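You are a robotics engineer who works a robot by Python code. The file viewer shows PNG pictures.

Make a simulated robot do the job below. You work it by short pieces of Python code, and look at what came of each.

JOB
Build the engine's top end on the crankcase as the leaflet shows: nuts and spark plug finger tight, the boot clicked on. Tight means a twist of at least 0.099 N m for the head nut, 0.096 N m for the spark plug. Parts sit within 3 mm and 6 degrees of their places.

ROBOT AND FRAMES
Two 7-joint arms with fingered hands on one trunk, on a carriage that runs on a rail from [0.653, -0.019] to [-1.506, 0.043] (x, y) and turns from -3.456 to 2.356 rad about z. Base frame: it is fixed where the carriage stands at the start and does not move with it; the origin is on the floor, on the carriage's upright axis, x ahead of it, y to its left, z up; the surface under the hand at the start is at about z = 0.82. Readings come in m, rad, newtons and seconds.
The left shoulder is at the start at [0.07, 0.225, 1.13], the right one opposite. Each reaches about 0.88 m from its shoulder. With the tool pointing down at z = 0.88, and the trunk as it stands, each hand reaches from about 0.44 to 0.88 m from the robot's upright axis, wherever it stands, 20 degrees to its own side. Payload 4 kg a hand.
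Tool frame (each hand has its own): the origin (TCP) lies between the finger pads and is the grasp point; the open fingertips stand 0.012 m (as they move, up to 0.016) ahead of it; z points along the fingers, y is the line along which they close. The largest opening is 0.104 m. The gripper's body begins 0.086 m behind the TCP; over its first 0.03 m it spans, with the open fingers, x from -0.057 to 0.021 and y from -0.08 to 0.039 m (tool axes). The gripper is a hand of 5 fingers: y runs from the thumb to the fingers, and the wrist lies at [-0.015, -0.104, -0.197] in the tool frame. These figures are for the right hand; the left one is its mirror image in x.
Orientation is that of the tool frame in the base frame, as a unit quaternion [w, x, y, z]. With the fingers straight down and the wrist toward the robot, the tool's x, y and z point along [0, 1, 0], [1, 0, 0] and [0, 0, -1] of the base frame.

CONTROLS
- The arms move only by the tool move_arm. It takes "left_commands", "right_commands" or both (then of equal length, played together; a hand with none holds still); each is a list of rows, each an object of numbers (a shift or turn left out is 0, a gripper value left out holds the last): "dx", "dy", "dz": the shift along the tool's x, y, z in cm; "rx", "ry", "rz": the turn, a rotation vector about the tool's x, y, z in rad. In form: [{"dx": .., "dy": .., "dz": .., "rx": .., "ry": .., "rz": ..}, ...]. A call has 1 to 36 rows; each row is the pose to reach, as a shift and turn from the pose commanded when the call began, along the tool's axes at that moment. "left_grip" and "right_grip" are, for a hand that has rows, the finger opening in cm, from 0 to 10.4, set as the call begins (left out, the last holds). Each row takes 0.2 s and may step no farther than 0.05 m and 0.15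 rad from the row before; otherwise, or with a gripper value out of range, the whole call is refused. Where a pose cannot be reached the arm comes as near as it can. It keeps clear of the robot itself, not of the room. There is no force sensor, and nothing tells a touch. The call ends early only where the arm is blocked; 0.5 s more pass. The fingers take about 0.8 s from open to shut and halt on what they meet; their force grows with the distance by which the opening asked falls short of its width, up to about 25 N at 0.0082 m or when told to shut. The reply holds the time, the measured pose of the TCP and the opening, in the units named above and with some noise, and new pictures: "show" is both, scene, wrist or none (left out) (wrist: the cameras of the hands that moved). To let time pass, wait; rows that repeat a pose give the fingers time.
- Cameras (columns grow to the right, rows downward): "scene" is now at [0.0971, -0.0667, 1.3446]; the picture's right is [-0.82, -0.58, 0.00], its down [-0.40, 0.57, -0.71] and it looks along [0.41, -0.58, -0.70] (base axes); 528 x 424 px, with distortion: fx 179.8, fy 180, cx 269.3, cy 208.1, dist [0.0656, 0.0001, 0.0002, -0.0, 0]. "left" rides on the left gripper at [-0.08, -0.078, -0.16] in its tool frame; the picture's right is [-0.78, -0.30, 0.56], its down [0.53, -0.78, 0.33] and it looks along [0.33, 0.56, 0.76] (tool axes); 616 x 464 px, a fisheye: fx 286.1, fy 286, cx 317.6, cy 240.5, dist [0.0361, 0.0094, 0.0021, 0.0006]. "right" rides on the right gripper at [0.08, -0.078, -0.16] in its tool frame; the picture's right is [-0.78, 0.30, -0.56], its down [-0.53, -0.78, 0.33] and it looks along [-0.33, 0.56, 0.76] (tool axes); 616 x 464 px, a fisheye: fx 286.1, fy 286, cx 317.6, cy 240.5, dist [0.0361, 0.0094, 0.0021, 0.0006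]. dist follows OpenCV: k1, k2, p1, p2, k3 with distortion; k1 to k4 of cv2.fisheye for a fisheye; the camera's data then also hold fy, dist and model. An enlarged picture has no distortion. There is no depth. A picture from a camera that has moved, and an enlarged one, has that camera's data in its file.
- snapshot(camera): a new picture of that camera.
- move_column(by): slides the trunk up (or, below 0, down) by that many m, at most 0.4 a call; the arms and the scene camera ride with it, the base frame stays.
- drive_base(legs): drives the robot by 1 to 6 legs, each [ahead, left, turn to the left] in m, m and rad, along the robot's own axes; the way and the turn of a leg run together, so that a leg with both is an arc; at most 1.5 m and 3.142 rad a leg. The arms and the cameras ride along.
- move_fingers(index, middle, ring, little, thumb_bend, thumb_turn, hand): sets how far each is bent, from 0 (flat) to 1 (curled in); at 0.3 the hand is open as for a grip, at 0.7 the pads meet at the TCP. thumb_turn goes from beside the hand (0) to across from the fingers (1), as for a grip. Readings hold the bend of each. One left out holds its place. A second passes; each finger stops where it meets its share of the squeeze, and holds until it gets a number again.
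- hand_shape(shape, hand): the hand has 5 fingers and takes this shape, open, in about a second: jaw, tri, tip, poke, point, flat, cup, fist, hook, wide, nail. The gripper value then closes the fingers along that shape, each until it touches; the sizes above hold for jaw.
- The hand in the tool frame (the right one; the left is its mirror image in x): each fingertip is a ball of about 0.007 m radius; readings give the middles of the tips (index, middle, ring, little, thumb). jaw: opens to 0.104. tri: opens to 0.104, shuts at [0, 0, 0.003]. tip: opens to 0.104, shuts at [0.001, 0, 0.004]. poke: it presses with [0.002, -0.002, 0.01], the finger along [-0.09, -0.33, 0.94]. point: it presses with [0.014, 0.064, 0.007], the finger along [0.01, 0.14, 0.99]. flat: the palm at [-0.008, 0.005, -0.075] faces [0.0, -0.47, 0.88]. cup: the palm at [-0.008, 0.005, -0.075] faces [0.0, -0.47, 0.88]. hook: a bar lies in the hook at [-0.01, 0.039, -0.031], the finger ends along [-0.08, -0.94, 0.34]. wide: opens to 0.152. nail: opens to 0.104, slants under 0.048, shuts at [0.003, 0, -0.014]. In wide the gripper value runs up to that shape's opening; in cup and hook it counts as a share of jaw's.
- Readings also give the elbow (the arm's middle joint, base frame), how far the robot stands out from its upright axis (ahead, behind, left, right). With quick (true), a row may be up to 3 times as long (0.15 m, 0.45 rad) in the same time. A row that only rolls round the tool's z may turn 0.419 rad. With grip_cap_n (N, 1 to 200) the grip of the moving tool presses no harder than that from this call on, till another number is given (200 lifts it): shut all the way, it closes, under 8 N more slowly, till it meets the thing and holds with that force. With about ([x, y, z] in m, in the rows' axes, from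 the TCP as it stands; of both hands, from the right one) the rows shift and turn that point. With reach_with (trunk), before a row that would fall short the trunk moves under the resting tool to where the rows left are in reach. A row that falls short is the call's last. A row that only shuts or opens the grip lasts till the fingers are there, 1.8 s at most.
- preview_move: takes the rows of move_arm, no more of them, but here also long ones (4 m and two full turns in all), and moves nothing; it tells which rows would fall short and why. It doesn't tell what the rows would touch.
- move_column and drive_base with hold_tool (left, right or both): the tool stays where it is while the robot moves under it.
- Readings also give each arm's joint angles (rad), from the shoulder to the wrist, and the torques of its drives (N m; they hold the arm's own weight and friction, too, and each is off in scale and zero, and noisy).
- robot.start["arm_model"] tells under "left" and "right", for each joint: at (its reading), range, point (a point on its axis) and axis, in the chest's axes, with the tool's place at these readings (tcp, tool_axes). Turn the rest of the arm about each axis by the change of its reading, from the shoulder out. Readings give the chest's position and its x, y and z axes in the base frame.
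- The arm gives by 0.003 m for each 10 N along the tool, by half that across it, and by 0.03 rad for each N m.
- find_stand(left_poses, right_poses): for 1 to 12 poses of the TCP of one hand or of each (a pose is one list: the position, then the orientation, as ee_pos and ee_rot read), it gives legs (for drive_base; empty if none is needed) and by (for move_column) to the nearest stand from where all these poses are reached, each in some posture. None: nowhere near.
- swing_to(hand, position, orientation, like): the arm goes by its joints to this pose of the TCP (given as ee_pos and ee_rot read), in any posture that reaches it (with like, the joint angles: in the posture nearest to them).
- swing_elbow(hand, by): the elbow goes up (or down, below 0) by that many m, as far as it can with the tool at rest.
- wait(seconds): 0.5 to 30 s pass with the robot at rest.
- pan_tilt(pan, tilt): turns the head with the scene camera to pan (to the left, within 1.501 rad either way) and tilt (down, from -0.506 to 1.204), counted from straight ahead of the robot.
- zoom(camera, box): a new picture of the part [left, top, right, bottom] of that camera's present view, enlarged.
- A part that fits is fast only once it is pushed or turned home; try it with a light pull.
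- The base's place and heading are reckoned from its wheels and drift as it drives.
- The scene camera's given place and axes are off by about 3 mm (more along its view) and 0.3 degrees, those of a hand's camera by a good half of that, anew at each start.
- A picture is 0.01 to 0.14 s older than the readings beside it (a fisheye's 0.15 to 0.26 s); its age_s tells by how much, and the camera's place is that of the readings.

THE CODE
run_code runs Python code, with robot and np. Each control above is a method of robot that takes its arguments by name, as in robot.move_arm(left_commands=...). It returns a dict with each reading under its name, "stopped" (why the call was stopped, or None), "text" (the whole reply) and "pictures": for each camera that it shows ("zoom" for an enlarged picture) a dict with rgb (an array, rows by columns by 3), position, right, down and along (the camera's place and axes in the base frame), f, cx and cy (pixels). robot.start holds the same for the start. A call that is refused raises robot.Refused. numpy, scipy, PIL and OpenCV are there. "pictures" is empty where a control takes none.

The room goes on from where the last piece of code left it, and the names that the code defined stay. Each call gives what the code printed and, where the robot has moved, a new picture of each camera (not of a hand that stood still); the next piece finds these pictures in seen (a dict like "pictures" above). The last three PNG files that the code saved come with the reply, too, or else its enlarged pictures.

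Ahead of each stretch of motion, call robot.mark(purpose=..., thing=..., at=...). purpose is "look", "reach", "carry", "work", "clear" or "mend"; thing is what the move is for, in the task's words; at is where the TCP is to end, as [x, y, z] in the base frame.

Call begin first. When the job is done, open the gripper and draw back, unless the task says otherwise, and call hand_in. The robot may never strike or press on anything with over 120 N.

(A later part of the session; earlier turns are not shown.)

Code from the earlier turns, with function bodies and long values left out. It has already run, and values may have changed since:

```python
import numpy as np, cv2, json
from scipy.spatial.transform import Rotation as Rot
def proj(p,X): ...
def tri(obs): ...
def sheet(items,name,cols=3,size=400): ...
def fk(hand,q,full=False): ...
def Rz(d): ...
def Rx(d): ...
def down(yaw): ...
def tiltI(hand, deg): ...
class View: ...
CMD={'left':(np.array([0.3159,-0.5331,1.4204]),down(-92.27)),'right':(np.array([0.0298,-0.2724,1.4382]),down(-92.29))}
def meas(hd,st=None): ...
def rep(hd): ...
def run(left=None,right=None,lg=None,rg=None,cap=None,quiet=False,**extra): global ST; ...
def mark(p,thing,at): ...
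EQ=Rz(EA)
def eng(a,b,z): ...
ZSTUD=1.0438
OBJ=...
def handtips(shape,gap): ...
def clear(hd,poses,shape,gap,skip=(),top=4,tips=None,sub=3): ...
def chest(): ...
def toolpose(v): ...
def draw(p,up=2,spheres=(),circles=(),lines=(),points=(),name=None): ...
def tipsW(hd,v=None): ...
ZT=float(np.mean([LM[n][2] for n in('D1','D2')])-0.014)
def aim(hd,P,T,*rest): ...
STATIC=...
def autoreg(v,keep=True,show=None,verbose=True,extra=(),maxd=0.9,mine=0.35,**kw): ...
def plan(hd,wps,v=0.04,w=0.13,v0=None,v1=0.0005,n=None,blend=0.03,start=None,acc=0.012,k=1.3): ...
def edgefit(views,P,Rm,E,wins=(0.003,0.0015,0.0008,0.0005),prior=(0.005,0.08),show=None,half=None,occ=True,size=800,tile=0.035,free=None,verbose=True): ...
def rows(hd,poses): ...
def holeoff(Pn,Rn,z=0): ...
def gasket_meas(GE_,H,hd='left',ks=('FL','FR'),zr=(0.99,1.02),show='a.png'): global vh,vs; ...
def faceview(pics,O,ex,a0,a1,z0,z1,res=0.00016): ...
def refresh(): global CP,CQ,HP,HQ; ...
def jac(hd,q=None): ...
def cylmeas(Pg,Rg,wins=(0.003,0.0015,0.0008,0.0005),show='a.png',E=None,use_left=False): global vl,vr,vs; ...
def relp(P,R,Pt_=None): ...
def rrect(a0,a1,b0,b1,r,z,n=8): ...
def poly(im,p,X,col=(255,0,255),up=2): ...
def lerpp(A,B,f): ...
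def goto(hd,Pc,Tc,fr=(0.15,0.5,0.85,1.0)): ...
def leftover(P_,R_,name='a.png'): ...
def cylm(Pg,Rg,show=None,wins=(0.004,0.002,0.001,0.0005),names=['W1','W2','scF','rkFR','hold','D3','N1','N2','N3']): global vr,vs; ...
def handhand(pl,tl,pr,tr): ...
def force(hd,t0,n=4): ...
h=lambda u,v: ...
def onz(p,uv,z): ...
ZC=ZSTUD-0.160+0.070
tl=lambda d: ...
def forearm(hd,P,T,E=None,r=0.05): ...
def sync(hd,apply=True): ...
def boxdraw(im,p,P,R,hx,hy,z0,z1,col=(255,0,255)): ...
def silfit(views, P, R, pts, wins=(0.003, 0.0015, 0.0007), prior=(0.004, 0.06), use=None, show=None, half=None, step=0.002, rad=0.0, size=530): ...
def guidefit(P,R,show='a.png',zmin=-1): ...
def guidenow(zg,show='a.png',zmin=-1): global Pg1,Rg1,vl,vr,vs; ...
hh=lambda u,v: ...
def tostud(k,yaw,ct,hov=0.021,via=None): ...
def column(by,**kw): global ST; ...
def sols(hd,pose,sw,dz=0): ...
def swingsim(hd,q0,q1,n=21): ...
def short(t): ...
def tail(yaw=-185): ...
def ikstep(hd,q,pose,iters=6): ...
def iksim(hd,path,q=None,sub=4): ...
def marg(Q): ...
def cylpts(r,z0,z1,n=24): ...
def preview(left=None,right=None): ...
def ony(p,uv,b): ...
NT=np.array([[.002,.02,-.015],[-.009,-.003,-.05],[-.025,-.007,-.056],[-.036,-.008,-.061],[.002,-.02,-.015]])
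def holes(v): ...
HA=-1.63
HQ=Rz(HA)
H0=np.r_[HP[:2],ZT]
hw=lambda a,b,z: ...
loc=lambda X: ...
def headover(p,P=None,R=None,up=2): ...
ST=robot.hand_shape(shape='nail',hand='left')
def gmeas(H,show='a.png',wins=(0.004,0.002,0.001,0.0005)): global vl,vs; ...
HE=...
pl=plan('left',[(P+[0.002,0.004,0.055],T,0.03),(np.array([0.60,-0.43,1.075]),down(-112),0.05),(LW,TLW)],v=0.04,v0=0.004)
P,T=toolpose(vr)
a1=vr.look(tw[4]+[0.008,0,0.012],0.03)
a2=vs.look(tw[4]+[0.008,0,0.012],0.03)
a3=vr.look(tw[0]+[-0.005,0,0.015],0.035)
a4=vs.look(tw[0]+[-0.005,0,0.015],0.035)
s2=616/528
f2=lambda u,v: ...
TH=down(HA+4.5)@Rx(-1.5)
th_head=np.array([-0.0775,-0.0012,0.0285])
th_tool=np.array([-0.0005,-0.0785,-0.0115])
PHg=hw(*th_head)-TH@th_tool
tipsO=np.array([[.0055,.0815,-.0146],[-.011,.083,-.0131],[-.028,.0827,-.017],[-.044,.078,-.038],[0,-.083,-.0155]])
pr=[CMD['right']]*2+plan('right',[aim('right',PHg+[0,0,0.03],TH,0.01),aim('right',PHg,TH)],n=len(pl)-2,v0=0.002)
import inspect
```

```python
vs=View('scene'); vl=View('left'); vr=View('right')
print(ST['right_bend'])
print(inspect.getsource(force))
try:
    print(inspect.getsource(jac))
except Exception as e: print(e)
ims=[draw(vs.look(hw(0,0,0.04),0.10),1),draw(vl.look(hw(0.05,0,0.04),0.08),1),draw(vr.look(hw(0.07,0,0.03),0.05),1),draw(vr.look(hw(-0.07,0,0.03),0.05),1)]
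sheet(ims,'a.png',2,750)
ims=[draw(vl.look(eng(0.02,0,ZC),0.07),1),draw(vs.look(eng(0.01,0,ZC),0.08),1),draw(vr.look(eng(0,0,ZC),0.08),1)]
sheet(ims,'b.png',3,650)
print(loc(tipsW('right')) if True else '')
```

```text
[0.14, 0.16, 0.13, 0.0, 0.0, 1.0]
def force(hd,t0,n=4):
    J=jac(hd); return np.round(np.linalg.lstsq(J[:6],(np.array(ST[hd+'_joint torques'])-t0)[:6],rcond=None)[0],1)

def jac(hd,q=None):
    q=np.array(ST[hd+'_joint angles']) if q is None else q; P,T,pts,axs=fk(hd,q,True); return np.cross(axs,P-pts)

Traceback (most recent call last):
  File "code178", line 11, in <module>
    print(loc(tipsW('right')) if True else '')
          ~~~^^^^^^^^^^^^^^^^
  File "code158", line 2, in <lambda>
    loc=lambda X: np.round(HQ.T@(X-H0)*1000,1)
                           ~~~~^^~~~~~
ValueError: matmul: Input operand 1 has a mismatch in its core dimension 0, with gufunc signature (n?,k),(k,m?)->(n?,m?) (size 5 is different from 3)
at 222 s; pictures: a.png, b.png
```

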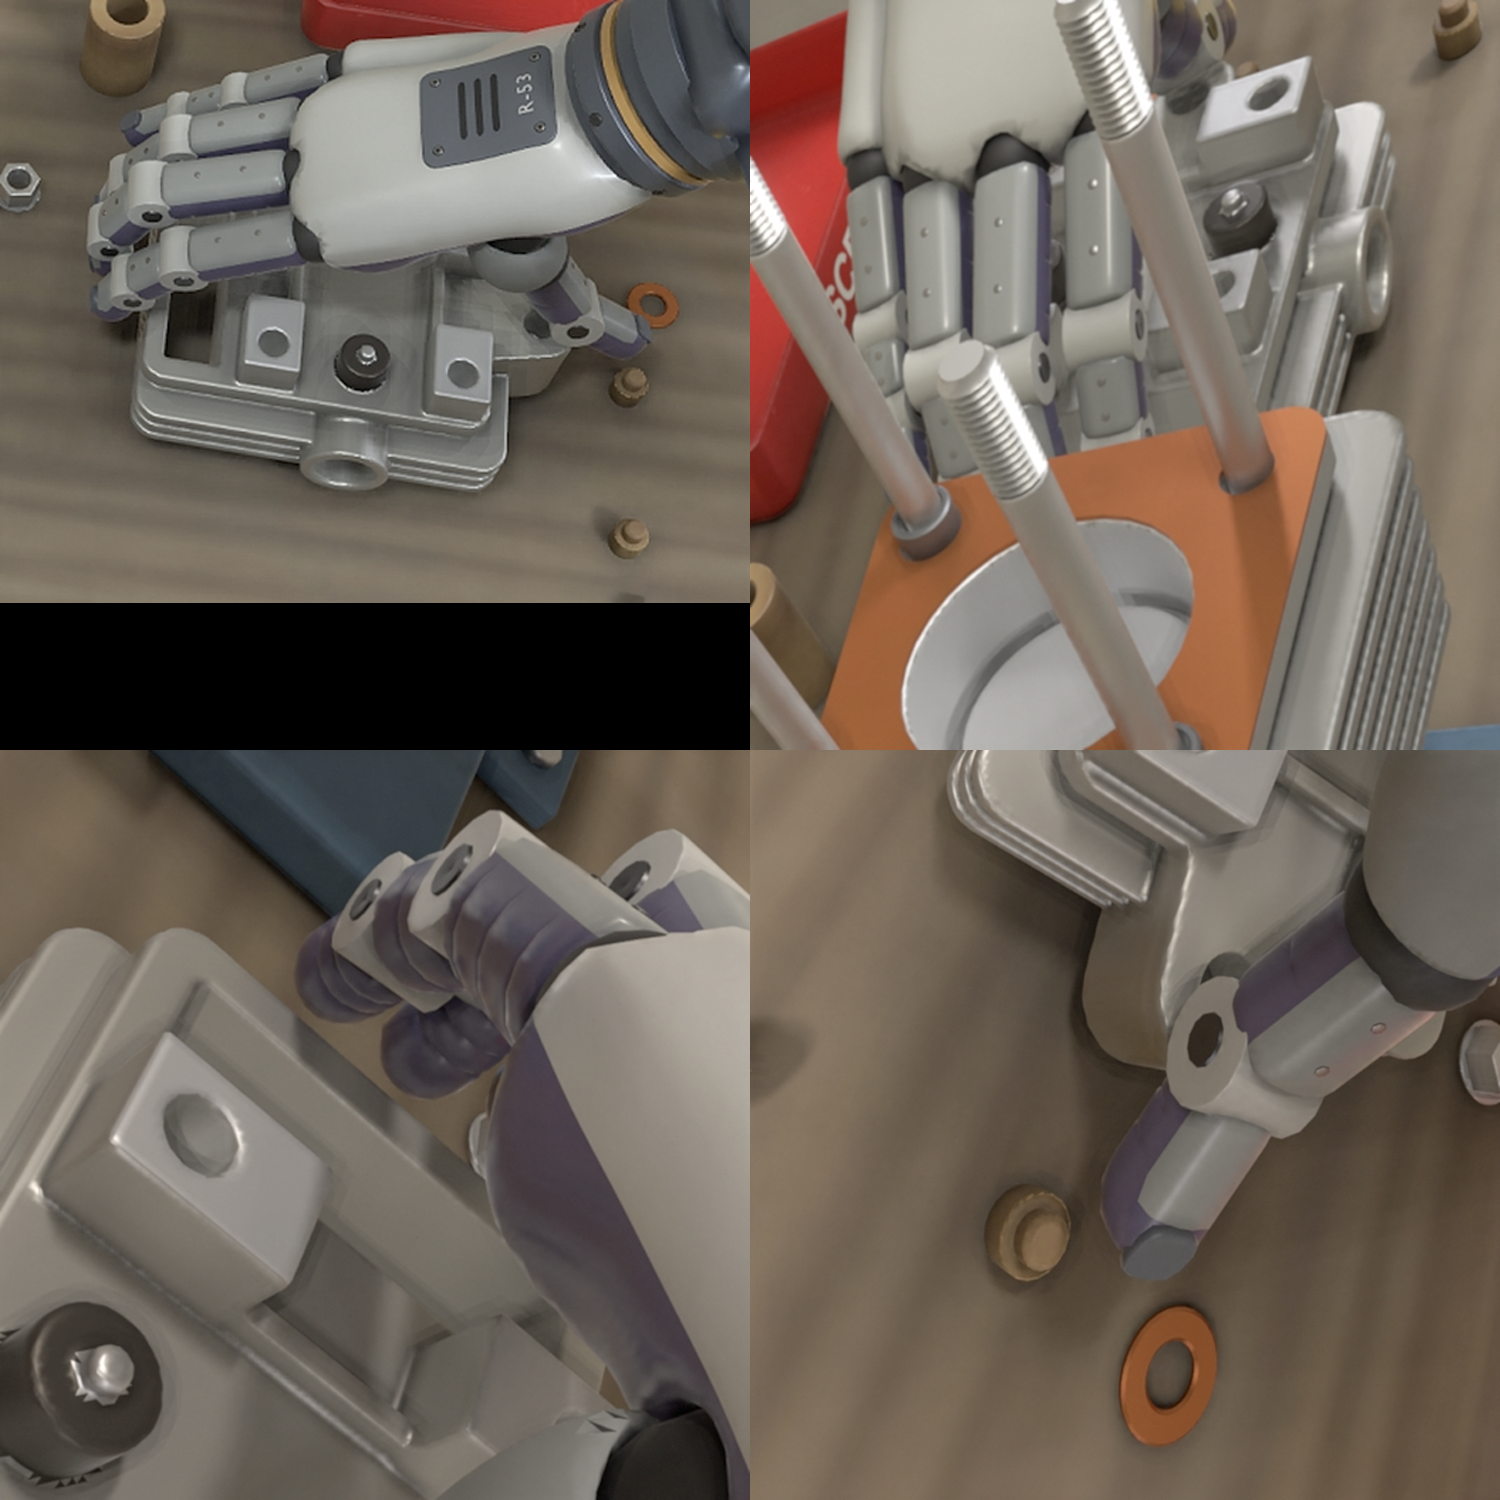

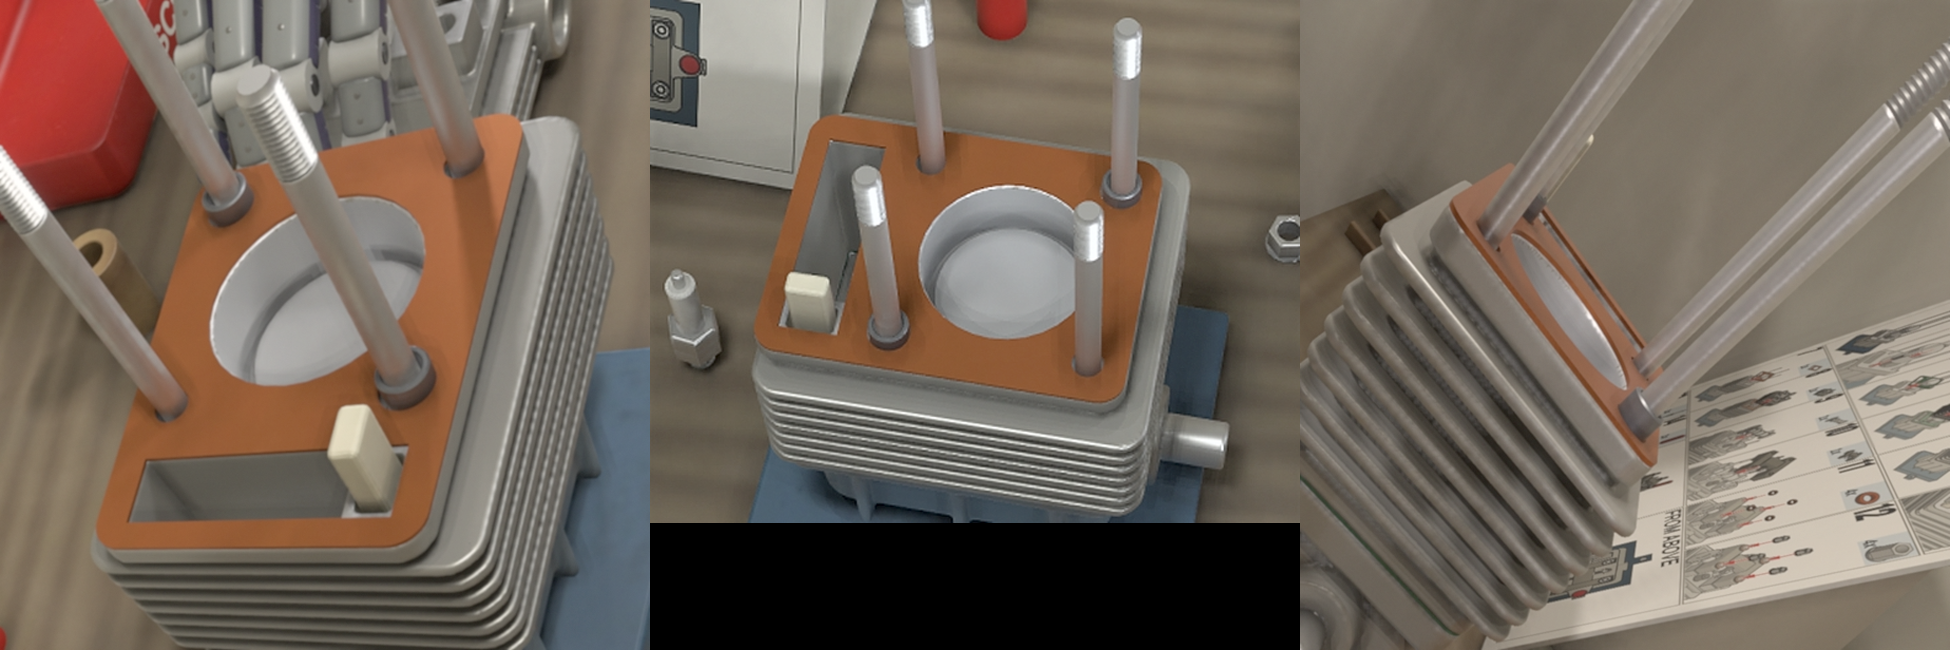

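```python
try:
    autoreg(vr,keep=False,win=.004,mine=.3)
except Exception as e: print(e)
try:
    autoreg(vs,keep=False,win=.004,mine=.3)
except Exception as e: print(e)
Pm,Tm=meas('right'); print(loc(Pm))
for t in ST['right_fingertips']: print(loc(Pm+Tm@np.array(t)))
Pv,Tv=toolpose(vr); print(loc(Pv))
for t in ST['right_fingertips']: print(loc(Pv+Tv@np.array(t)))
```

```text
right reg [-0.04  0.79 -0.98  1.   -0.64 -0.08] {'W1': 0.25, 'W2': 0.13, 'scF': 0.18, 'hdFL': 0.17, 'hdFR': 0.1, 'hold': 0.05, 'N1': 0.04, 'N4': 0.05}
scene reg [ 0.05 -0.04 -0.01  0.01 -0.1   0.05] {'W1': 0.04, 'W2': 0.02, 'scF': 0.05, 'hdFL': 0.02, 'hdFR': 0.06, 'rkFR': 0.07, 'hold': 0.06, 'N1': 0.07, 'N2': 0.07, 'N4': 0.04}
[ 0.6  2.7 23. ]
[83.5 15.3 40.5]
[83.8 -2.2 38.8]
[ 86.  -17.6  41.2]
[ 80.9 -36.3  63.7]
[-83.9  -2.9  35.8]
[ 0.8  4.3 23.4]
[83.8 16.8 40.9]
[84.  -0.8 39.2]
[ 86.3 -16.1  41.6]
[ 81.1 -34.9  64.1]
[-83.6  -1.2  36.2]
at 222 s; pictures: 3144_zoom.png, 3145_zoom.png, 3146_zoom.png
```

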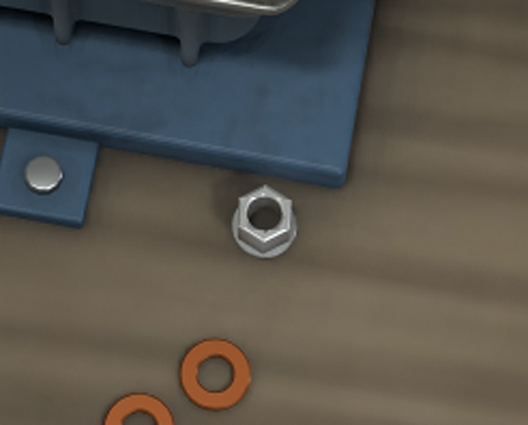

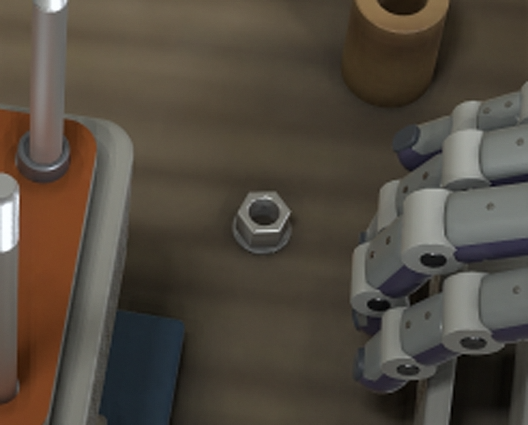

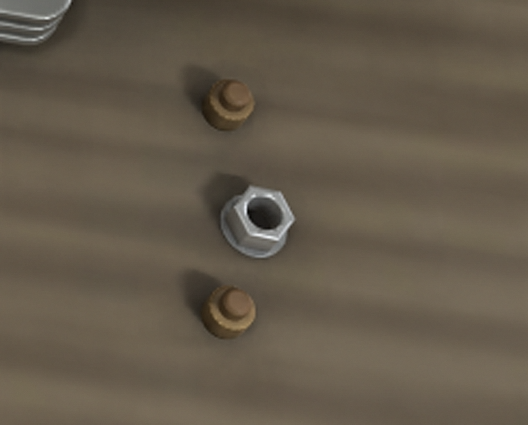

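```python
s=robot.snapshot(camera='right'); print(s.keys()); print(s['text'][:1500])
print(CMD['right'][0], pr[-3][0],pr[-2][0],pr[-1][0])
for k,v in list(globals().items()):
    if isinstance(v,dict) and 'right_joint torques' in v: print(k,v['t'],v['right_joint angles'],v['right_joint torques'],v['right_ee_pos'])
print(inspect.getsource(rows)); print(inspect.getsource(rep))
```

```text
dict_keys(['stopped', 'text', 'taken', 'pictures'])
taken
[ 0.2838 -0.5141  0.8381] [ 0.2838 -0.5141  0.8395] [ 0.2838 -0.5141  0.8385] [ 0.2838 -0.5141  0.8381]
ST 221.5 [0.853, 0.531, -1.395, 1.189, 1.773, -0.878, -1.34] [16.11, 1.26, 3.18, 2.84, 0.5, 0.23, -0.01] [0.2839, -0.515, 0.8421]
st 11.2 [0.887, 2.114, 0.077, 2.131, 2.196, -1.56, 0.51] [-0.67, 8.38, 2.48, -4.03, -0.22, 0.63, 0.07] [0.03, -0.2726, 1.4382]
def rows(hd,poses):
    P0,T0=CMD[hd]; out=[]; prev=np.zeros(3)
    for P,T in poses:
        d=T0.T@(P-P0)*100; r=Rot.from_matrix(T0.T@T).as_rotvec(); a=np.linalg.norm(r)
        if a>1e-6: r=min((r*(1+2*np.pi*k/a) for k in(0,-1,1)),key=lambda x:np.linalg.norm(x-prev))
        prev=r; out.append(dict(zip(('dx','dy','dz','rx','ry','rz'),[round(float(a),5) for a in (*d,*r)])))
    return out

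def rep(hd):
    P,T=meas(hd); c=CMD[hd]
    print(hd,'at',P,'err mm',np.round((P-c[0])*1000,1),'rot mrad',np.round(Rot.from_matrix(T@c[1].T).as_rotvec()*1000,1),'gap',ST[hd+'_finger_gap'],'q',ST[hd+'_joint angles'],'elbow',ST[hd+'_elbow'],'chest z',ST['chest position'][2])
at 222 s; pictures: none, as the robot has not moved
```

```python
ps=[vs.look(hw(-0.06,0,0.055),0.045),vr.look(hw(-0.055,0,0.06),0.05),vs.look(hw(0.07,0,0.05),0.045),vr.look(hw(0.0,0,0.07),0.06)]
sheet([draw(p,1) for p in ps],'a.png',2,800)
print([p['rgb'].shape for p in ps])
```

```text
[(425, 528, 3), (616, 616, 3), (425, 528, 3), (616, 616, 3)]
at 222 s; pictures: a.png
```

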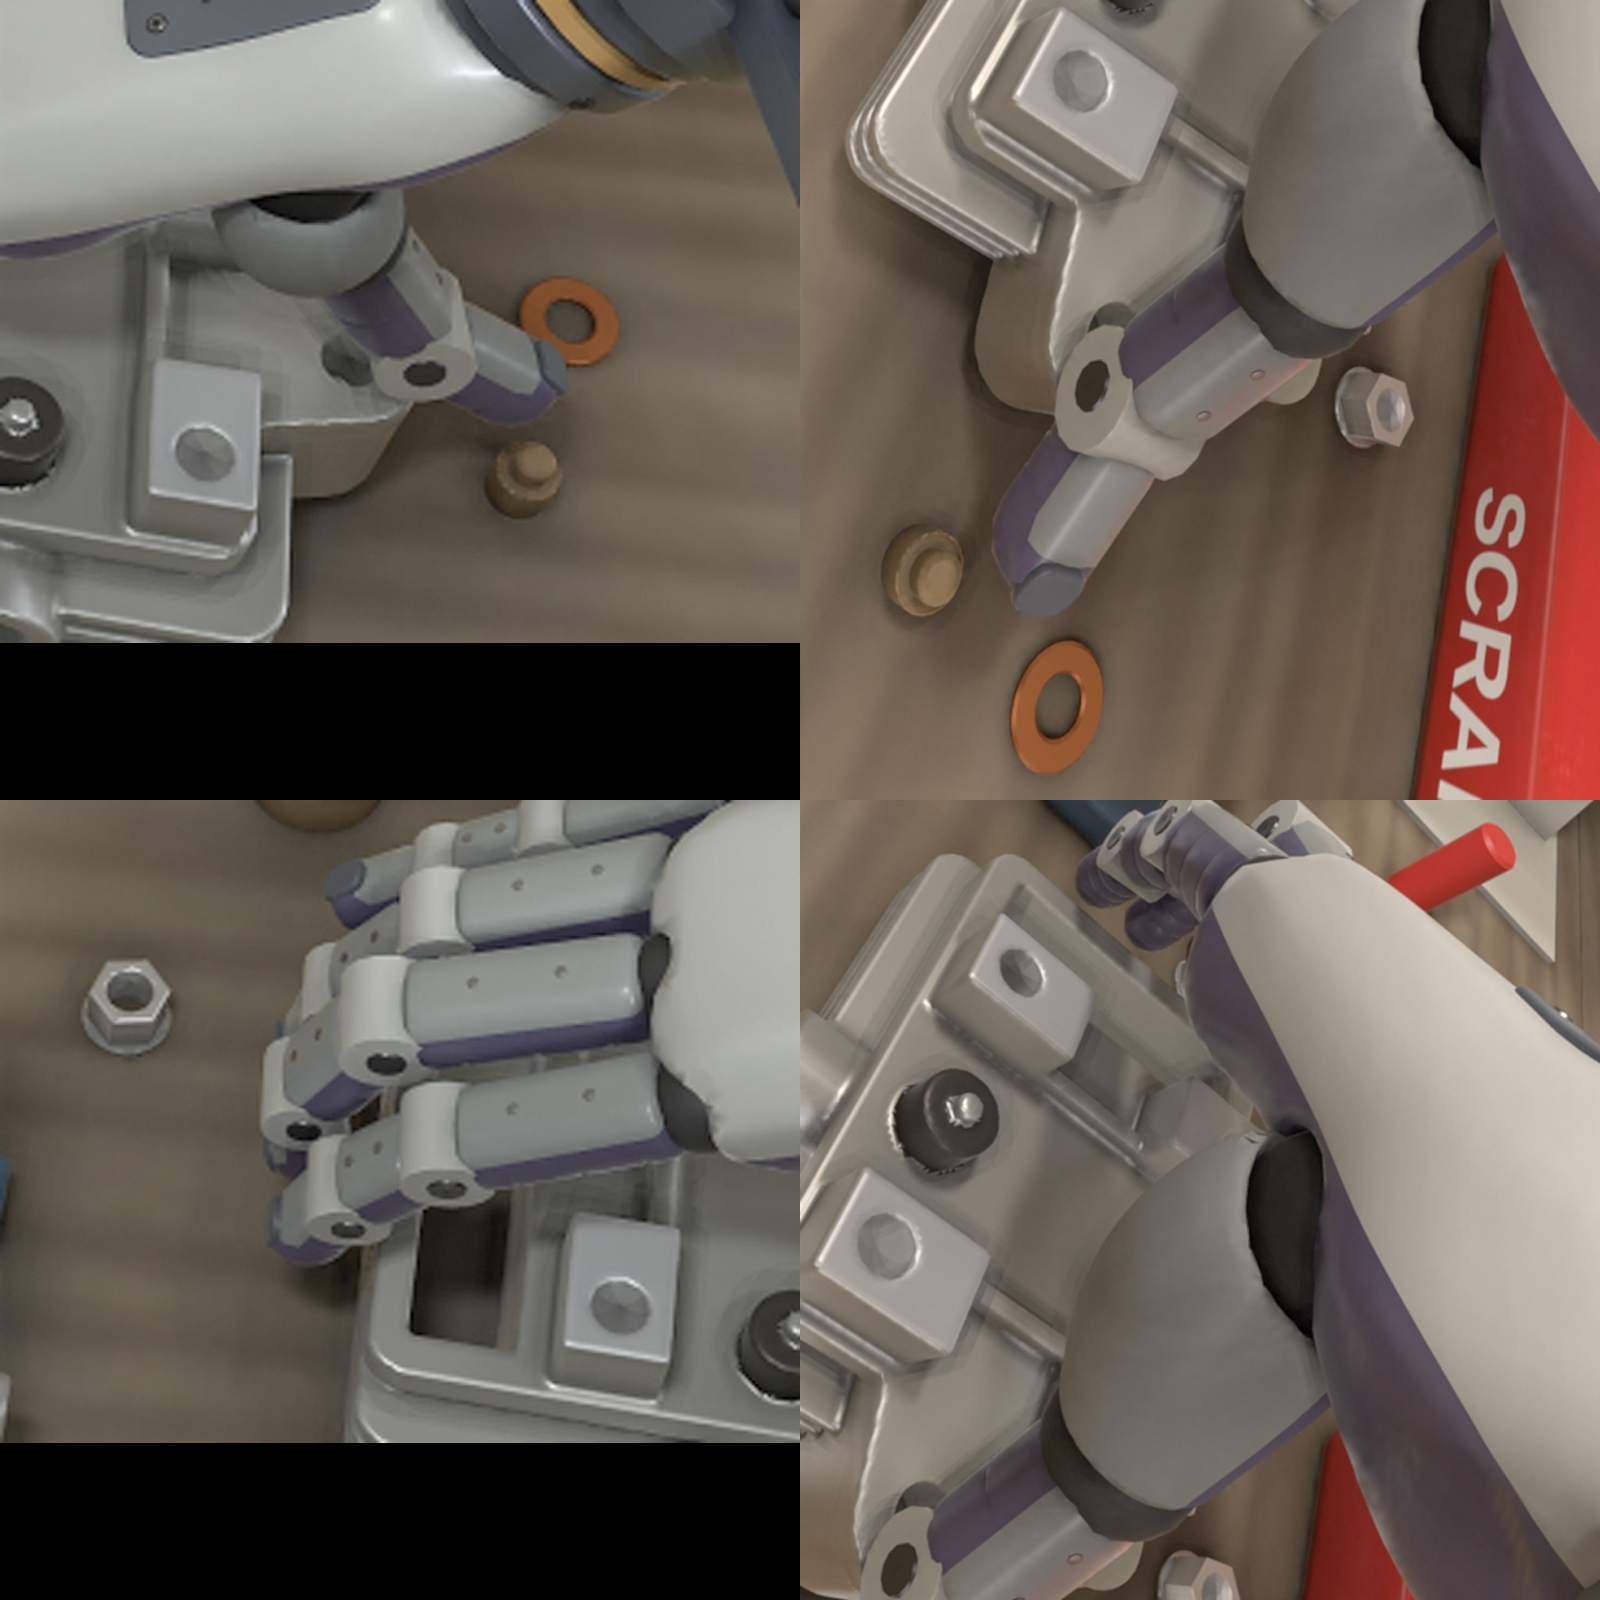

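```python
s0=528/800; s1=616/800
X,e=tri([(ps[0],(424*s0,372*s0)),(ps[1],(293*s1,382*s1))]); print('IP',loc(X),e)
X,e=tri([(ps[0],(440*s0,278*s0)),(ps[1],(403*s1,415*s1))]); print('rivet1',loc(X),e)
X,e=tri([(ps[0],(415*s0,245*s0)),(ps[1],(458*s1,374*s1))]); print('rivet2',loc(X),e)
X,e=tri([(ps[2],(347*s0,428*s0)),(ps[3],(318*s1,38*s1))]); print('idx DIP',loc(X),e)
X,e=tri([(ps[2],(445*s0,388*s0)),(ps[3],(365*s1,18*s1))]); print('idx PIP',loc(X),e)
Ph,Rh=edgefit([vs,vr],H0,HQ,HE,wins=(0.0015,0.0008,0.0005)); print(loc(Ph),Rot.from_matrix(Rh@HQ.T).as_rotvec()*1000)
print(ST['text'])
```

```text
IP [-66.2   6.7  49.6] [0.13, 0.13]
rivet1 [-65.3  -4.3  62.4] [0.12, 0.12]
rivet2 [-59.1  -5.2  70.5] [0.03, 0.03]
idx DIP [76.4 24.5 54.4] [0.11, 0.11]
idx PIP [62.6 26.1 75.9] [0.16, 0.16]
edges [('scene', 111, 0.094), ('right', 126, 0.119)]
[0.3 0.  0.2] [ 0.5923 -4.4106  3.328 ]
t: 221.5
left_ee_pos: [0.6758, -0.4419, 1.0299]
left_ee_rot: [0.001, 0.906, -0.423, -0.002]
left_finger_gap: 0.0297
left_shape: nail
left_bend: [0.7, 0.93, 0.95, 0.96, 0.5, 1.0]
left_fingertips: [[-0.0025, 0.0217, -0.0133], [0.0096, -0.0025, -0.0468], [0.0248, -0.0069, -0.0555], [0.0368, -0.0076, -0.0619], [-0.0025, -0.0224, -0.0149]]
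left_joint angles: [-0.07, 1.161, -0.159, 2.121, 1.304, -0.977, -0.328]
left_joint torques: [5.74, 14.71, 5.81, 3.45, 0.52, 0.81, -0.07]
left_elbow: [0.9331, -0.114, 1.2307]
right_ee_pos: [0.2839, -0.515, 0.8421]
right_ee_rot: [0.008, 0.689, 0.725, 0.009]
right_finger_gap: 0.1519
right_shape: wide
right_bend: [0.14, 0.16, 0.13, 0.0, 0.0, 1.0]
right_fingertips: [[0.006, 0.0841, -0.0154], [-0.0115, 0.0829, -0.0138], [-0.027, 0.084, -0.0162], [-0.0452, 0.0779, -0.0388], [0.0011, -0.0843, -0.0148]]
right_joint angles: [0.853, 0.531, -1.395, 1.189, 1.773, -0.878, -1.34]
right_joint torques: [16.11, 1.26, 3.18, 2.84, 0.5, 0.23, -0.01]
right_elbow: [0.0094, -0.2997, 1.1723]
left joints allow a turn about the tool's z of: [3.142, -2.269]
right joints allow a turn about the tool's z of: [0.524, -1.92]
trunk travel left (down, up): [-0.863, 0.077]
robot x, y, heading: [0.4042, -0.0133, -1.607]
stands out: [0.584, 0.228, 0.615, 2.128]
chest position: [0.3996, -0.0106, 1.3681]
chest axes: [[-0.0388, -0.9992, 0.0006], [0.9992, -0.0388, 0.0], [0.0, 0.0006, 1.0]]
head pan, tilt: [0.201, 1.002]
at 222 s; pictures: 3161_zoom.png, 3162_zoom.png, 3163_zoom.png
```

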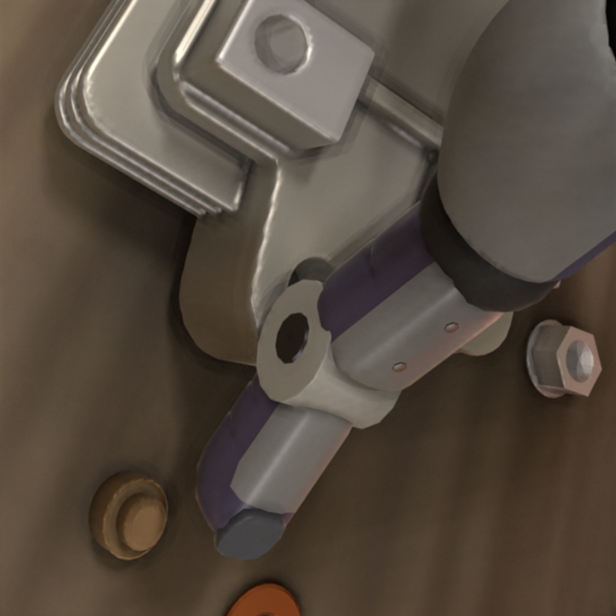

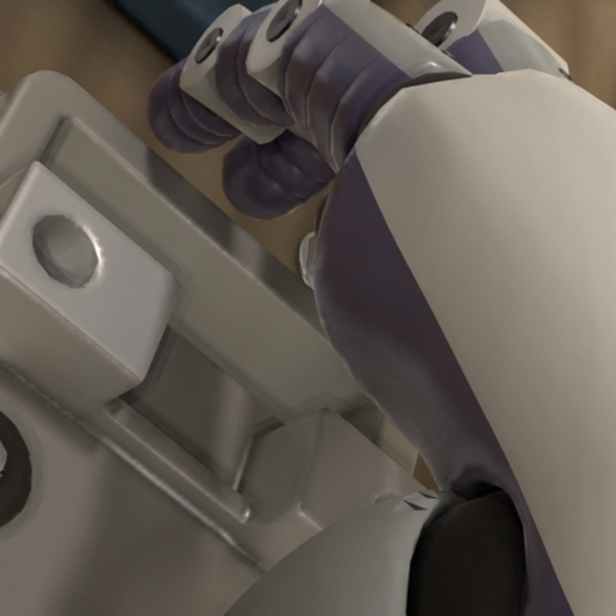

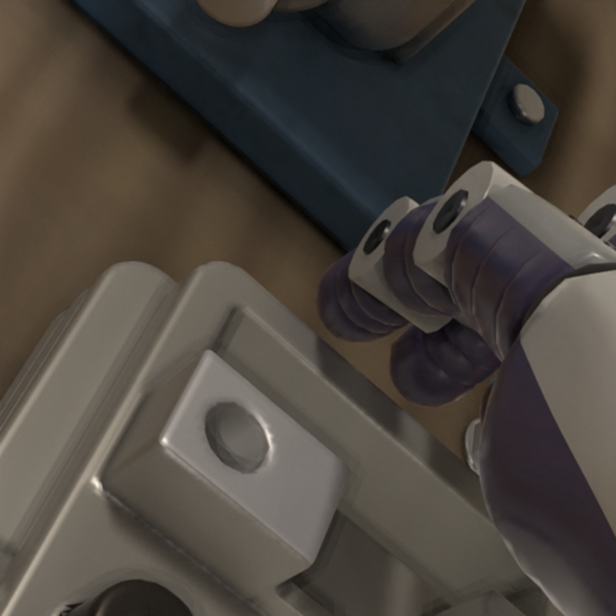

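```python
print(NT)
print(list(OBJ.keys())); print(STATIC)
Xh=np.array([e[0] for e in HE])*1000; print(np.round(Xh[(Xh[:,0]<-41)&(abs(Xh[:,1])<30)],1))
```

```text
[[ 0.002  0.02  -0.015]
 [-0.009 -0.003 -0.05 ]
 [-0.025 -0.007 -0.056]
 [-0.036 -0.008 -0.061]
 [ 0.002 -0.02  -0.015]]
['table', 'wall', 'backwall', 'base', 'case', 'crank', 'head', 'headtop', 'headport', 'holder', 'plug', 'cam', 'rocker', 'guidehold', 'boot', 'tray', 'bat1', 'bat2', 'bat3', 'studFL', 'studBL', 'studBR', 'studFR', 'N1', 'N2', 'N3', 'N4', 'peg0', 'peg1', 'peg2', 'peg3', 'leaflet', 'leaflet2', 'cylinder', 'cyltop', 'guide']
['W1', 'W2', 'W3', 'W4', 'scF', 'hdFL', 'hdBL', 'hdBR', 'hdFR', 'hdP', 'rkFR', 'rkBR', 'rkFL', 'rkBL', 'hold', 'N1', 'N2', 'N3', 'N4']
[[-51.9   1.   38. ]
 [-52.7   2.9  38. ]
 [-54.1   4.3  38. ]
 [-56.    5.1  38. ]
 [-58.    5.1  38. ]
 [-59.9   4.3  38. ]
 [-61.3   2.9  38. ]
 [-62.1   1.   38. ]
 [-62.1  -1.   38. ]
 [-61.3  -2.9  38. ]
 [-59.9  -4.3  38. ]
 [-58.   -5.1  38. ]
 [-56.   -5.1  38. ]
 [-54.1  -4.3  38. ]
 [-52.7  -2.9  38. ]
 [-51.9  -1.   38. ]
 [-62.2  10.7  37.5]
 [-64.2   9.4  37.5]
 [-66.    7.8  37.5]
 [-67.4   5.8  37.5]
 [-68.3   3.6  37.5]
 [-68.8   1.2  37.5]
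 [-68.8  -1.2  37.5]
 [-68.3  -3.6  37.5]
 [-67.4  -5.8  37.5]
 [-66.   -7.8  37.5]
 [-64.2  -9.4  37.5]
 [-62.2 -10.7  37.5]]
at 222 s; pictures: none, as the robot has not moved
```

```python
H0=Ph.copy(); H0[2]=ZT; HA=HA+np.degrees(0.0033); HQ=Rz(HA)
def rectv(v,P,R,a0,a1,b0,b1,z,sc=12):
    p=v.look(P+R@np.array([(a0+a1)/2,(b0+b1)/2,z])/1000,max(a1-a0,b1-b0)/1000*0.75)
    A,B=np.meshgrid(np.arange(a0,a1,1/sc),np.arange(b1,b0,-1/sc)); X=P+np.stack([A,B,0*A+z],-1).reshape(-1,3)/1000@R.T
    uv=proj(p,X).astype(np.float32).reshape(*A.shape,2); im=cv2.remap(p['rgb'],uv[...,0],uv[...,1],cv2.INTER_CUBIC)
    for a in range(int(np.ceil(a0/10))*10,int(a1),10):
        cv2.line(im,(int((a-a0)*sc),0),(int((a-a0)*sc),im.shape[0]),(255,255,0),1); cv2.putText(im,str(a),(int((a-a0)*sc)+2,14),0,.5,(255,0,0),1)
    for b in range(int(np.ceil(b0/10))*10,int(b1),10):
        cv2.line(im,(0,int((b1-b)*sc)),(im.shape[1],int((b1-b)*sc)),(255,255,0),1); cv2.putText(im,str(b),(2,int((b1-b)*sc)-2),0,.5,(255,0,0),1)
    return im
sheet([rectv(vs,H0,HQ,-80,-20,-10,55,38),rectv(vr,H0,HQ,-80,-20,-10,55,38),rectv(vs,H0,HQ,20,80,-10,55,38),rectv(vr,H0,HQ,20,80,-10,55,38)],'a.png',2,720)
```

```text
at 222 s; pictures: a.png
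```

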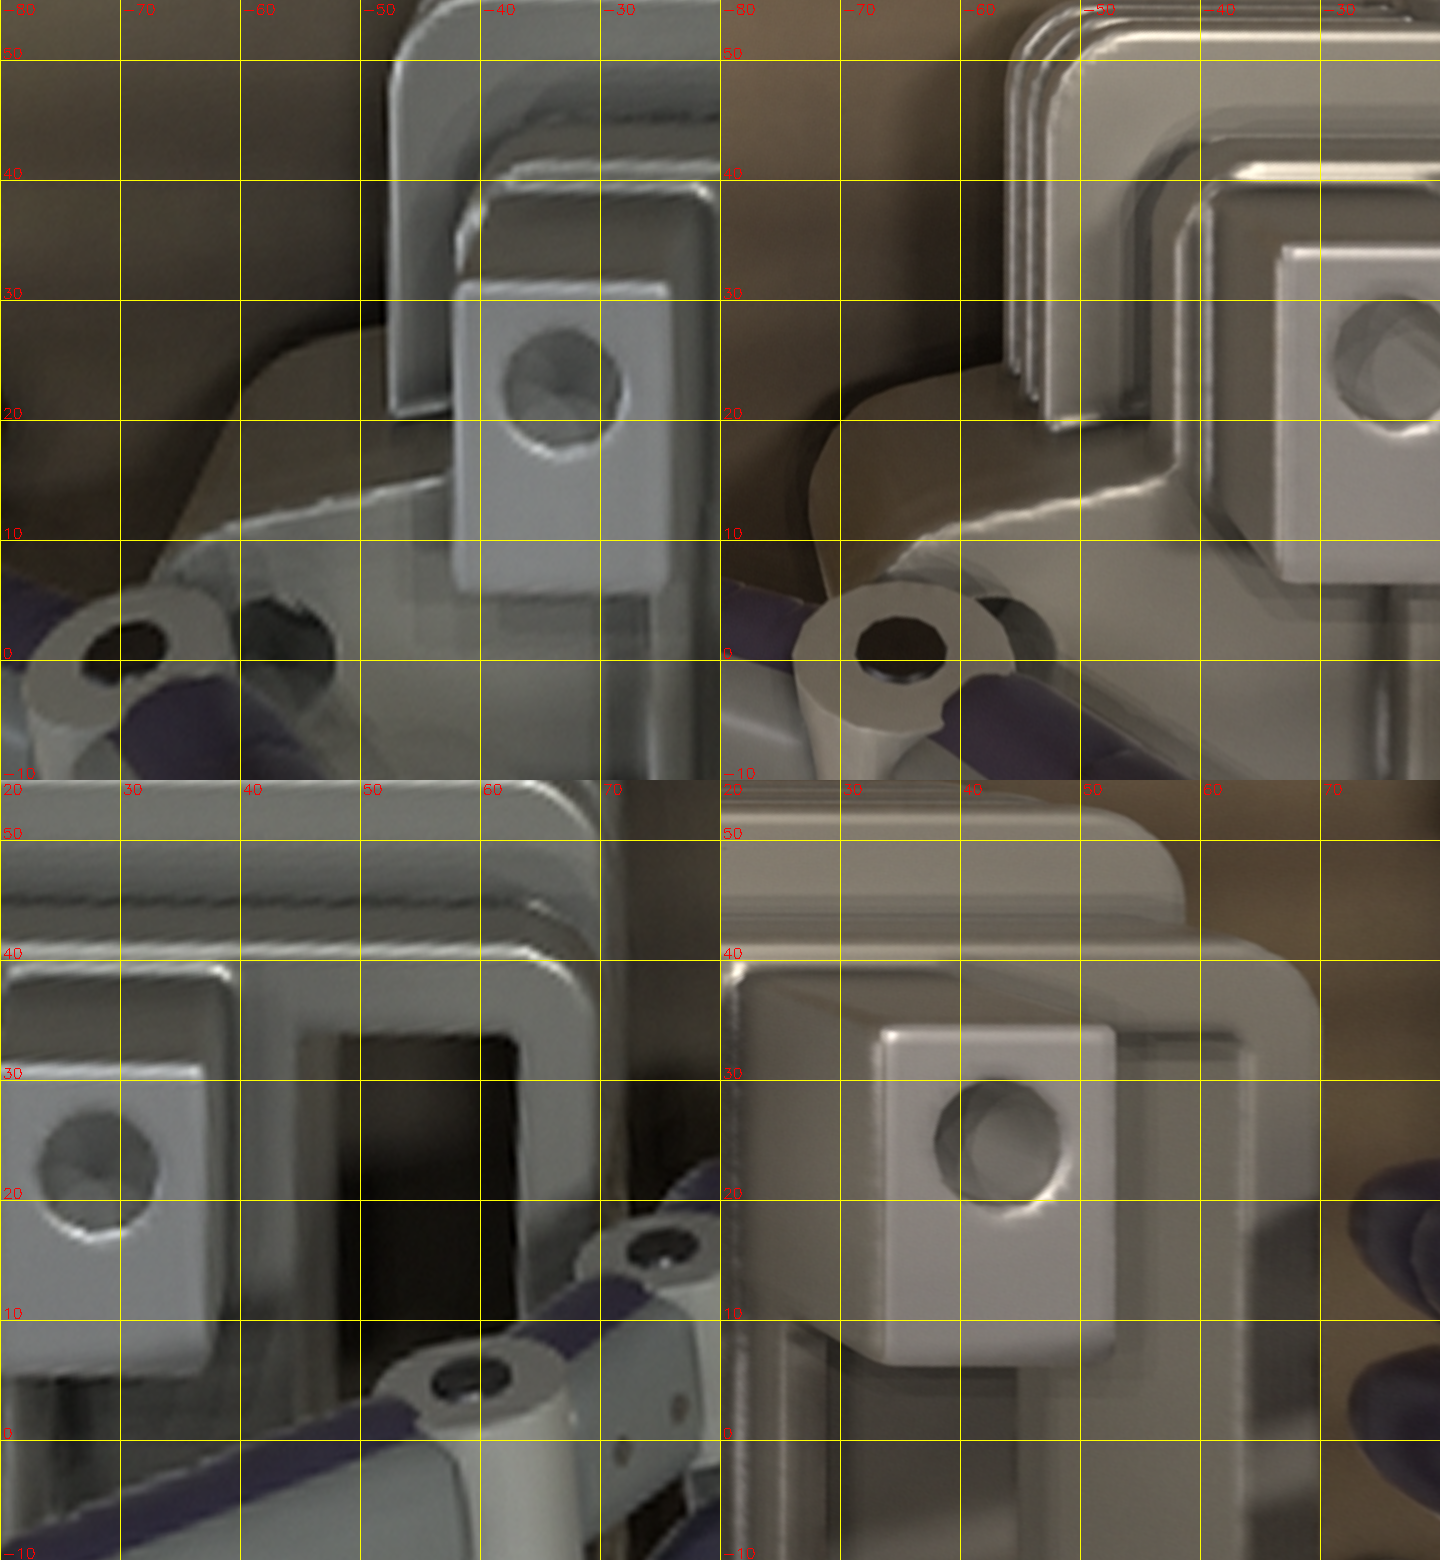

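```python
ZHS=ZC+0.0013   # head underside when seated
def grips(rollL=8,rollR=35,aL=0.054,zL=0.036,aR=-0.058,zR=0.0315):
    TL=down(-90)@tiltI('left',rollL); TR=down(-90)@tiltI('right',rollR)
    return (np.array([aL,0,zL])-TL@[-0.001,0,0.005],TL),(np.array([aR,0,zR])-TR@[0.001,0,0.004],TR)
GL,GR=grips(); print(GL,GR)
def both(P,R): return (P+R@GL[0],R@GL[1]),(P+R@GR[0],R@GR[1])
gl,gr=both(H0,HQ)
print(handhand(gl,handtips('tip',.096),gr,handtips('tip',.04)))
print(clear('left',[gl],'tip',.096,skip=('head','headtop')),clear('right',[gr],'tip',.04,skip=('head','headtop')))
hl=(gl[0]+[0,0,0.04],gl[1]); hr=(gr[0]-gr[1][:,2]*0.03+[0,0,0.025],gr[1])
cl,cr=CMD['left'],CMD['right']
pl=plan('left',[(np.array([0.60,-0.45,1.095]),down(-125),.06),(np.array([0.41,-0.50,1.095]),down(-100),.06),(gl[0]+[0,0,0.15],gl[1],.05),hl],v=0.045,w=0.13)
pr=plan('right',[(cr[0]+[0,0,0.06],cr[1],.025),(hr[0]+[0,0,0.02],lerpp(cr,hr,.75)[1],.02),hr],v=0.04,w=0.14)
print(len(pl),len(pr))
for hd,p,g in(('left',pl,gl),('right',pr,gr)):
    Q,wv=iksim(hd,p+[g]); print(hd,wv,marg(Q),np.round(Q[-1],2))
    P1=H0+[0,0,0.24]; P2=eng(0,0,ZSTUD+0.012); P3=eng(0,0,ZHS); i=0 if hd=='left' else 1
    path=[both(H0+(P1-H0)*t,HQ)[i] for t in np.linspace(0,1,8)]+[both(P1+(P2-P1)*t,EQ)[i] for t in np.linspace(0,1,8)]+[both(P2+(P3-P2)*t,EQ)[i] for t in np.linspace(0,1,5)]
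    Q2,wv=iksim(hd,path,Q[-1]); print('  carry',wv,marg(Q2)); print(np.round(Q2[[7,15,20]],2))
    print('  seat',clear(hd,path[-3:],'tip',.084 if i==0 else .025))
print(clear('left',pl,'tip',.096)); print(clear('right',pr[3:],'wide',.152))
N=max(len(pl),len(pr)); print(min(handhand(pl[min(i,len(pl)-1)],handtips('tip',.096),pr[min(i,len(pr)-1)],handtips('wide',.152)) for i in range(N)))
```

```text
(array([0.0557, 0.    , 0.0408]), array([[ 0.9903,  0.    , -0.1392],
       [ 0.    , -1.    , -0.    ],
       [-0.1392,  0.    , -0.9903]])) (array([-0.0611, -0.    ,  0.0342]), array([[ 0.8192,  0.    ,  0.5736],
       [ 0.    , -1.    ,  0.    ],
       [ 0.5736,  0.    , -0.8192]]))
(np.float64(37.6), 'camera', 'camera')
[(20.2, 'studFR', 'wrist'), (26.3, 'cylinder', 'palm'), (30.8, 'table', 'thumb'), (33.5, 'cyltop', 'palm')] [(24.7, 'table', 'thumb'), (33.6, 'peg3', 'f2'), (34.5, 'peg2', 'thumb'), (36.8, 'headport', 'f0')]
16 18
left 0.0 [1.11 0.54 1.58 0.19 1.62 0.24 1.9 ] [ 0.4   0.14 -0.98  1.49 -0.09 -1.15  1.1 ]
  carry 0.0 [1.28 0.47 1.58 0.14 2.43 0.19 1.9 ]
[[ 0.66  0.07 -0.83  1.92  0.12 -1.8   0.96]
 [ 0.34  0.58 -0.45  2.37  0.43 -1.73  0.83]
 [ 0.13  0.6  -0.52  2.23  0.26 -1.4   0.82]]
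  seat [(14.1, 'studFL', 'thumb'), (14.6, 'studBL', 'f0'), (19.4, 'guide', 'thumb'), (32.8, 'cyltop', 'thumb')]
right 0.0001 [1.58 0.95 1.11 0.82 1.03 1.11 1.68] [ 0.43  0.81 -1.09  1.55  0.72 -0.3   1.  ]
  carry 0.0 [1.58 0.92 1.41 0.3  1.92 0.74 1.46]
[[ 0.68  1.08 -0.91  2.09  0.94 -0.78  1.16]
 [ 0.68  0.52 -1.08  2.2   0.38 -1.27  1.54]
 [ 0.52  0.53 -1.16  2.03  0.2  -1.01  1.54]]
  seat [(19.4, 'studBR', 'f0'), (20.2, 'studFR', 'thumb'), (30.3, 'cyltop', 'thumb'), (36.1, 'cylinder', 'thumb')]
[(21.5, 'headtop', 'f0'), (31.3, 'studFR', 'wrist'), (40.9, 'studFL', 'thumb'), (41.4, 'studBR', 'palm')]
[(41.1, 'headtop', 'thumb'), (52.3, 'leaflet2', 'f3'), (58.1, 'tray', 'f2'), (67.6, 'head', 'f1')]
(np.float64(55.3), 'camera', 'camera')
at 222 s; pictures: none, as the robot has not moved
```

```python
def elbowW(hd,q):
    C,Rc=chest(); return C+Rc@fk(hd,q,True)[2][3]
print(elbowW('left',np.array(ST['left_joint angles'])),ST['left_elbow'])
for hd,p,g in(('left',pl,gl),('right',pr,gr)):
    Q,wv=iksim(hd,p+[g]); pp=p+[g]
    print(hd,min(forearm(hd,*pp[i][:2],elbowW(hd,Q[i]))[0] for i in range(len(pp))),elbowW(hd,Q[-1]))
pl=plan('left',[(np.array([0.60,-0.45,1.095]),down(-125),.06),(np.array([0.41,-0.50,1.095]),down(-100),.06),(gl[0]+[0,0,0.15],gl[1],.05),hl],v=0.045,w=0.13,n=len(pr))
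print(short(preview(pl+[gl],pr+[gr])))
print(np.round([p[0] for p in pr],3))
```

```text
[ 0.9316 -0.1115  1.2287] [0.9331, -0.114, 1.2307]
left (2, 'studFR') [ 0.6467 -0.2319  1.0599]
right (119, 'leaflet2') [-0.0671 -0.1744  1.1484]
every row is in reach
[[ 0.284 -0.514  0.851]
 [ 0.284 -0.514  0.876]
 [ 0.278 -0.514  0.899]
 [ 0.269 -0.514  0.903]
 [ 0.261 -0.515  0.905]
 [ 0.253 -0.515  0.908]
 [ 0.245 -0.515  0.91 ]
 [ 0.236 -0.515  0.913]
 [ 0.228 -0.515  0.916]
 [ 0.22  -0.515  0.918]
 [ 0.212 -0.516  0.921]
 [ 0.206 -0.516  0.92 ]
 [ 0.205 -0.516  0.915]
 [ 0.205 -0.516  0.91 ]
 [ 0.205 -0.516  0.905]
 [ 0.205 -0.516  0.904]
 [ 0.205 -0.516  0.903]
 [ 0.205 -0.516  0.903]]
at 222 s; pictures: scene
```

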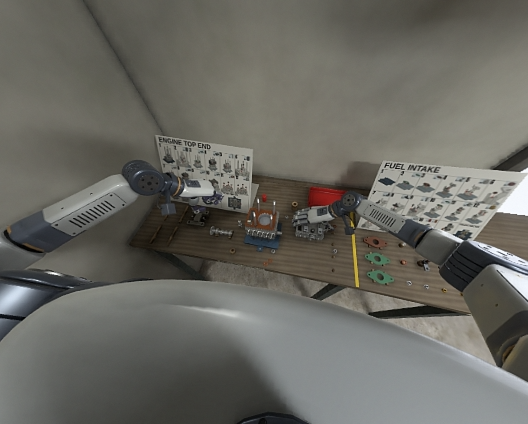

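```python
GL,GR=grips(0,40,aL=0.055)
gl,gr=both(H0,HQ)
print(handhand(gl,handtips('tip',.096),gr,handtips('tip',.04)))
print(clear('left',[gl],'tip',.096,skip=('head','headtop')),clear('right',[gr],'tip',.04,skip=('head','headtop')))
hl=(gl[0]+[0,0,0.035],gl[1]); hr=(gr[0]-gr[1][:,2]*0.03+[0,0,0.02],gr[1])
pr=plan('right',[(cr[0]+[0,0,0.055],cr[1],.025),(hr[0]+[0,0,0.012],lerpp(cr,hr,.85)[1],.02),hr],v=0.04,w=0.145,k=2,v1=0.002)
pl=plan('left',[(np.array([0.60,-0.45,1.095]),down(-125),.06),(np.array([0.41,-0.50,1.095]),down(-100),.06),(gl[0]+[0,0,0.17],gl[1],.05),hl],v=0.045,w=0.13,n=len(pr))
print(len(pl),len(pr))
for hd,p,g in(('left',pl,gl),('right',pr,gr)):
    Q,wv=iksim(hd,p+[g]); pp=p+[g]; print(hd,wv,marg(Q),np.round(Q[-1],2),min(forearm(hd,*pp[i][:2],elbowW(hd,Q[i]))[0] for i in range(len(pp))),elbowW(hd,Q[-1]))
    P1=H0+[0,0,0.24]; P2=eng(0,0,ZSTUD+0.012); P3=eng(0,0,ZHS); i=0 if hd=='left' else 1
    path=[both(H0+(P1-H0)*t,HQ)[i] for t in np.linspace(0,1,8)]+[both(P1+(P2-P1)*t,EQ)[i] for t in np.linspace(0,1,8)]+[both(P2+(P3-P2)*t,EQ)[i] for t in np.linspace(0,1,5)]
    Q2,wv=iksim(hd,path,Q[-1]); print('  carry',wv,marg(Q2)); print(np.round(Q2[[7,15,20]],2))
    print('  seat',clear(hd,path[-3:],'tip',.084 if i==0 else .025))
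print(clear('left',pl,'tip',.096)); print(clear('right',pr[3:],'wide',.152)); print(clear('right',[hr],'jaw',.03),clear('right',[hr],'jaw',.07))
N=max(len(pl),len(pr)); print(min(handhand(pl[min(i,len(pl)-1)],handtips('tip',.096),pr[min(i,len(pr)-1)],handtips('wide',.152)) for i in range(N)))
print(short(preview(pl+[gl],pr+[gr])))
```

```text
(np.float64(30.3), 'camera', 'camera')
[(31.0, 'table', 'f0'), (35.4, 'guidehold', 'f0'), (35.5, 'headport', 'f0'), (39.7, 'cylinder', 'palm')] [(24.6, 'table', 'thumb'), (30.0, 'peg3', 'f2'), (33.8, 'peg2', 'thumb'), (36.9, 'headport', 'f0')]
16 16
left 0.0 [1.11 0.5  1.5  0.19 1.62 0.21 1.89] [ 0.46  0.1  -1.07  1.44 -0.12 -1.28  1.11] (14, 'studFR') [ 0.632  -0.2504  1.0683]
  carry 0.0 [1.38 0.43 1.5  0.15 2.53 0.08 1.89]
[[ 0.72  0.03 -0.9   1.86  0.07 -1.89  0.93]
 [ 0.43  0.55 -0.57  2.36  0.33 -1.85  0.82]
 [ 0.23  0.6  -0.65  2.22  0.16 -1.53  0.85]]
  seat [(7.9, 'studFL', 'thumb'), (8.5, 'studBL', 'f0'), (19.5, 'guide', 'thumb'), (32.9, 'cyltop', 'f0')]
right 0.0008 [1.78 0.95 0.44 0.89 0.74 1.11 1.68] [ 1.06  0.81 -2.06  1.5   2.03  0.27  0.22] (120, 'leaflet2') [-0.0707 -0.2729  1.239 ]
  carry 0.0386 [ 1.    0.65 -0.    0.33  0.02  1.14  2.75]
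[[ 1.96  0.97 -2.57  2.05  2.84  0.22 -0.26]
 [ 1.91  0.32 -2.57  2.17  2.84  0.77  0.19]
 [ 1.65  0.24 -2.57  2.    2.84  0.87  0.12]]
  seat [(19.5, 'studBR', 'f0'), (20.2, 'studFR', 'thumb'), (30.2, 'cyltop', 'thumb'), (36.0, 'cylinder', 'thumb')]
[(17.0, 'headtop', 'f0'), (36.8, 'studFR', 'thumb'), (38.1, 'head', 'f0'), (41.2, 'studFL', 'thumb')]
[(34.9, 'headtop', 'thumb'), (45.7, 'leaflet2', 'f3'), (50.9, 'tray', 'f2'), (59.5, 'peg2', 'thumb')]
[(15.4, 'headtop', 'f1'), (38.5, 'peg3', 'f2'), (45.1, 'head', 'f1'), (51.9, 'table', 'f2')] [(15.3, 'headtop', 'f1'), (45.0, 'head', 'f1'), (48.2, 'peg3', 'f2'), (51.9, 'table', 'f2')]
(np.float64(50.3), 'camera', 'camera')
every row is in reach
at 222 s; pictures: scene
```

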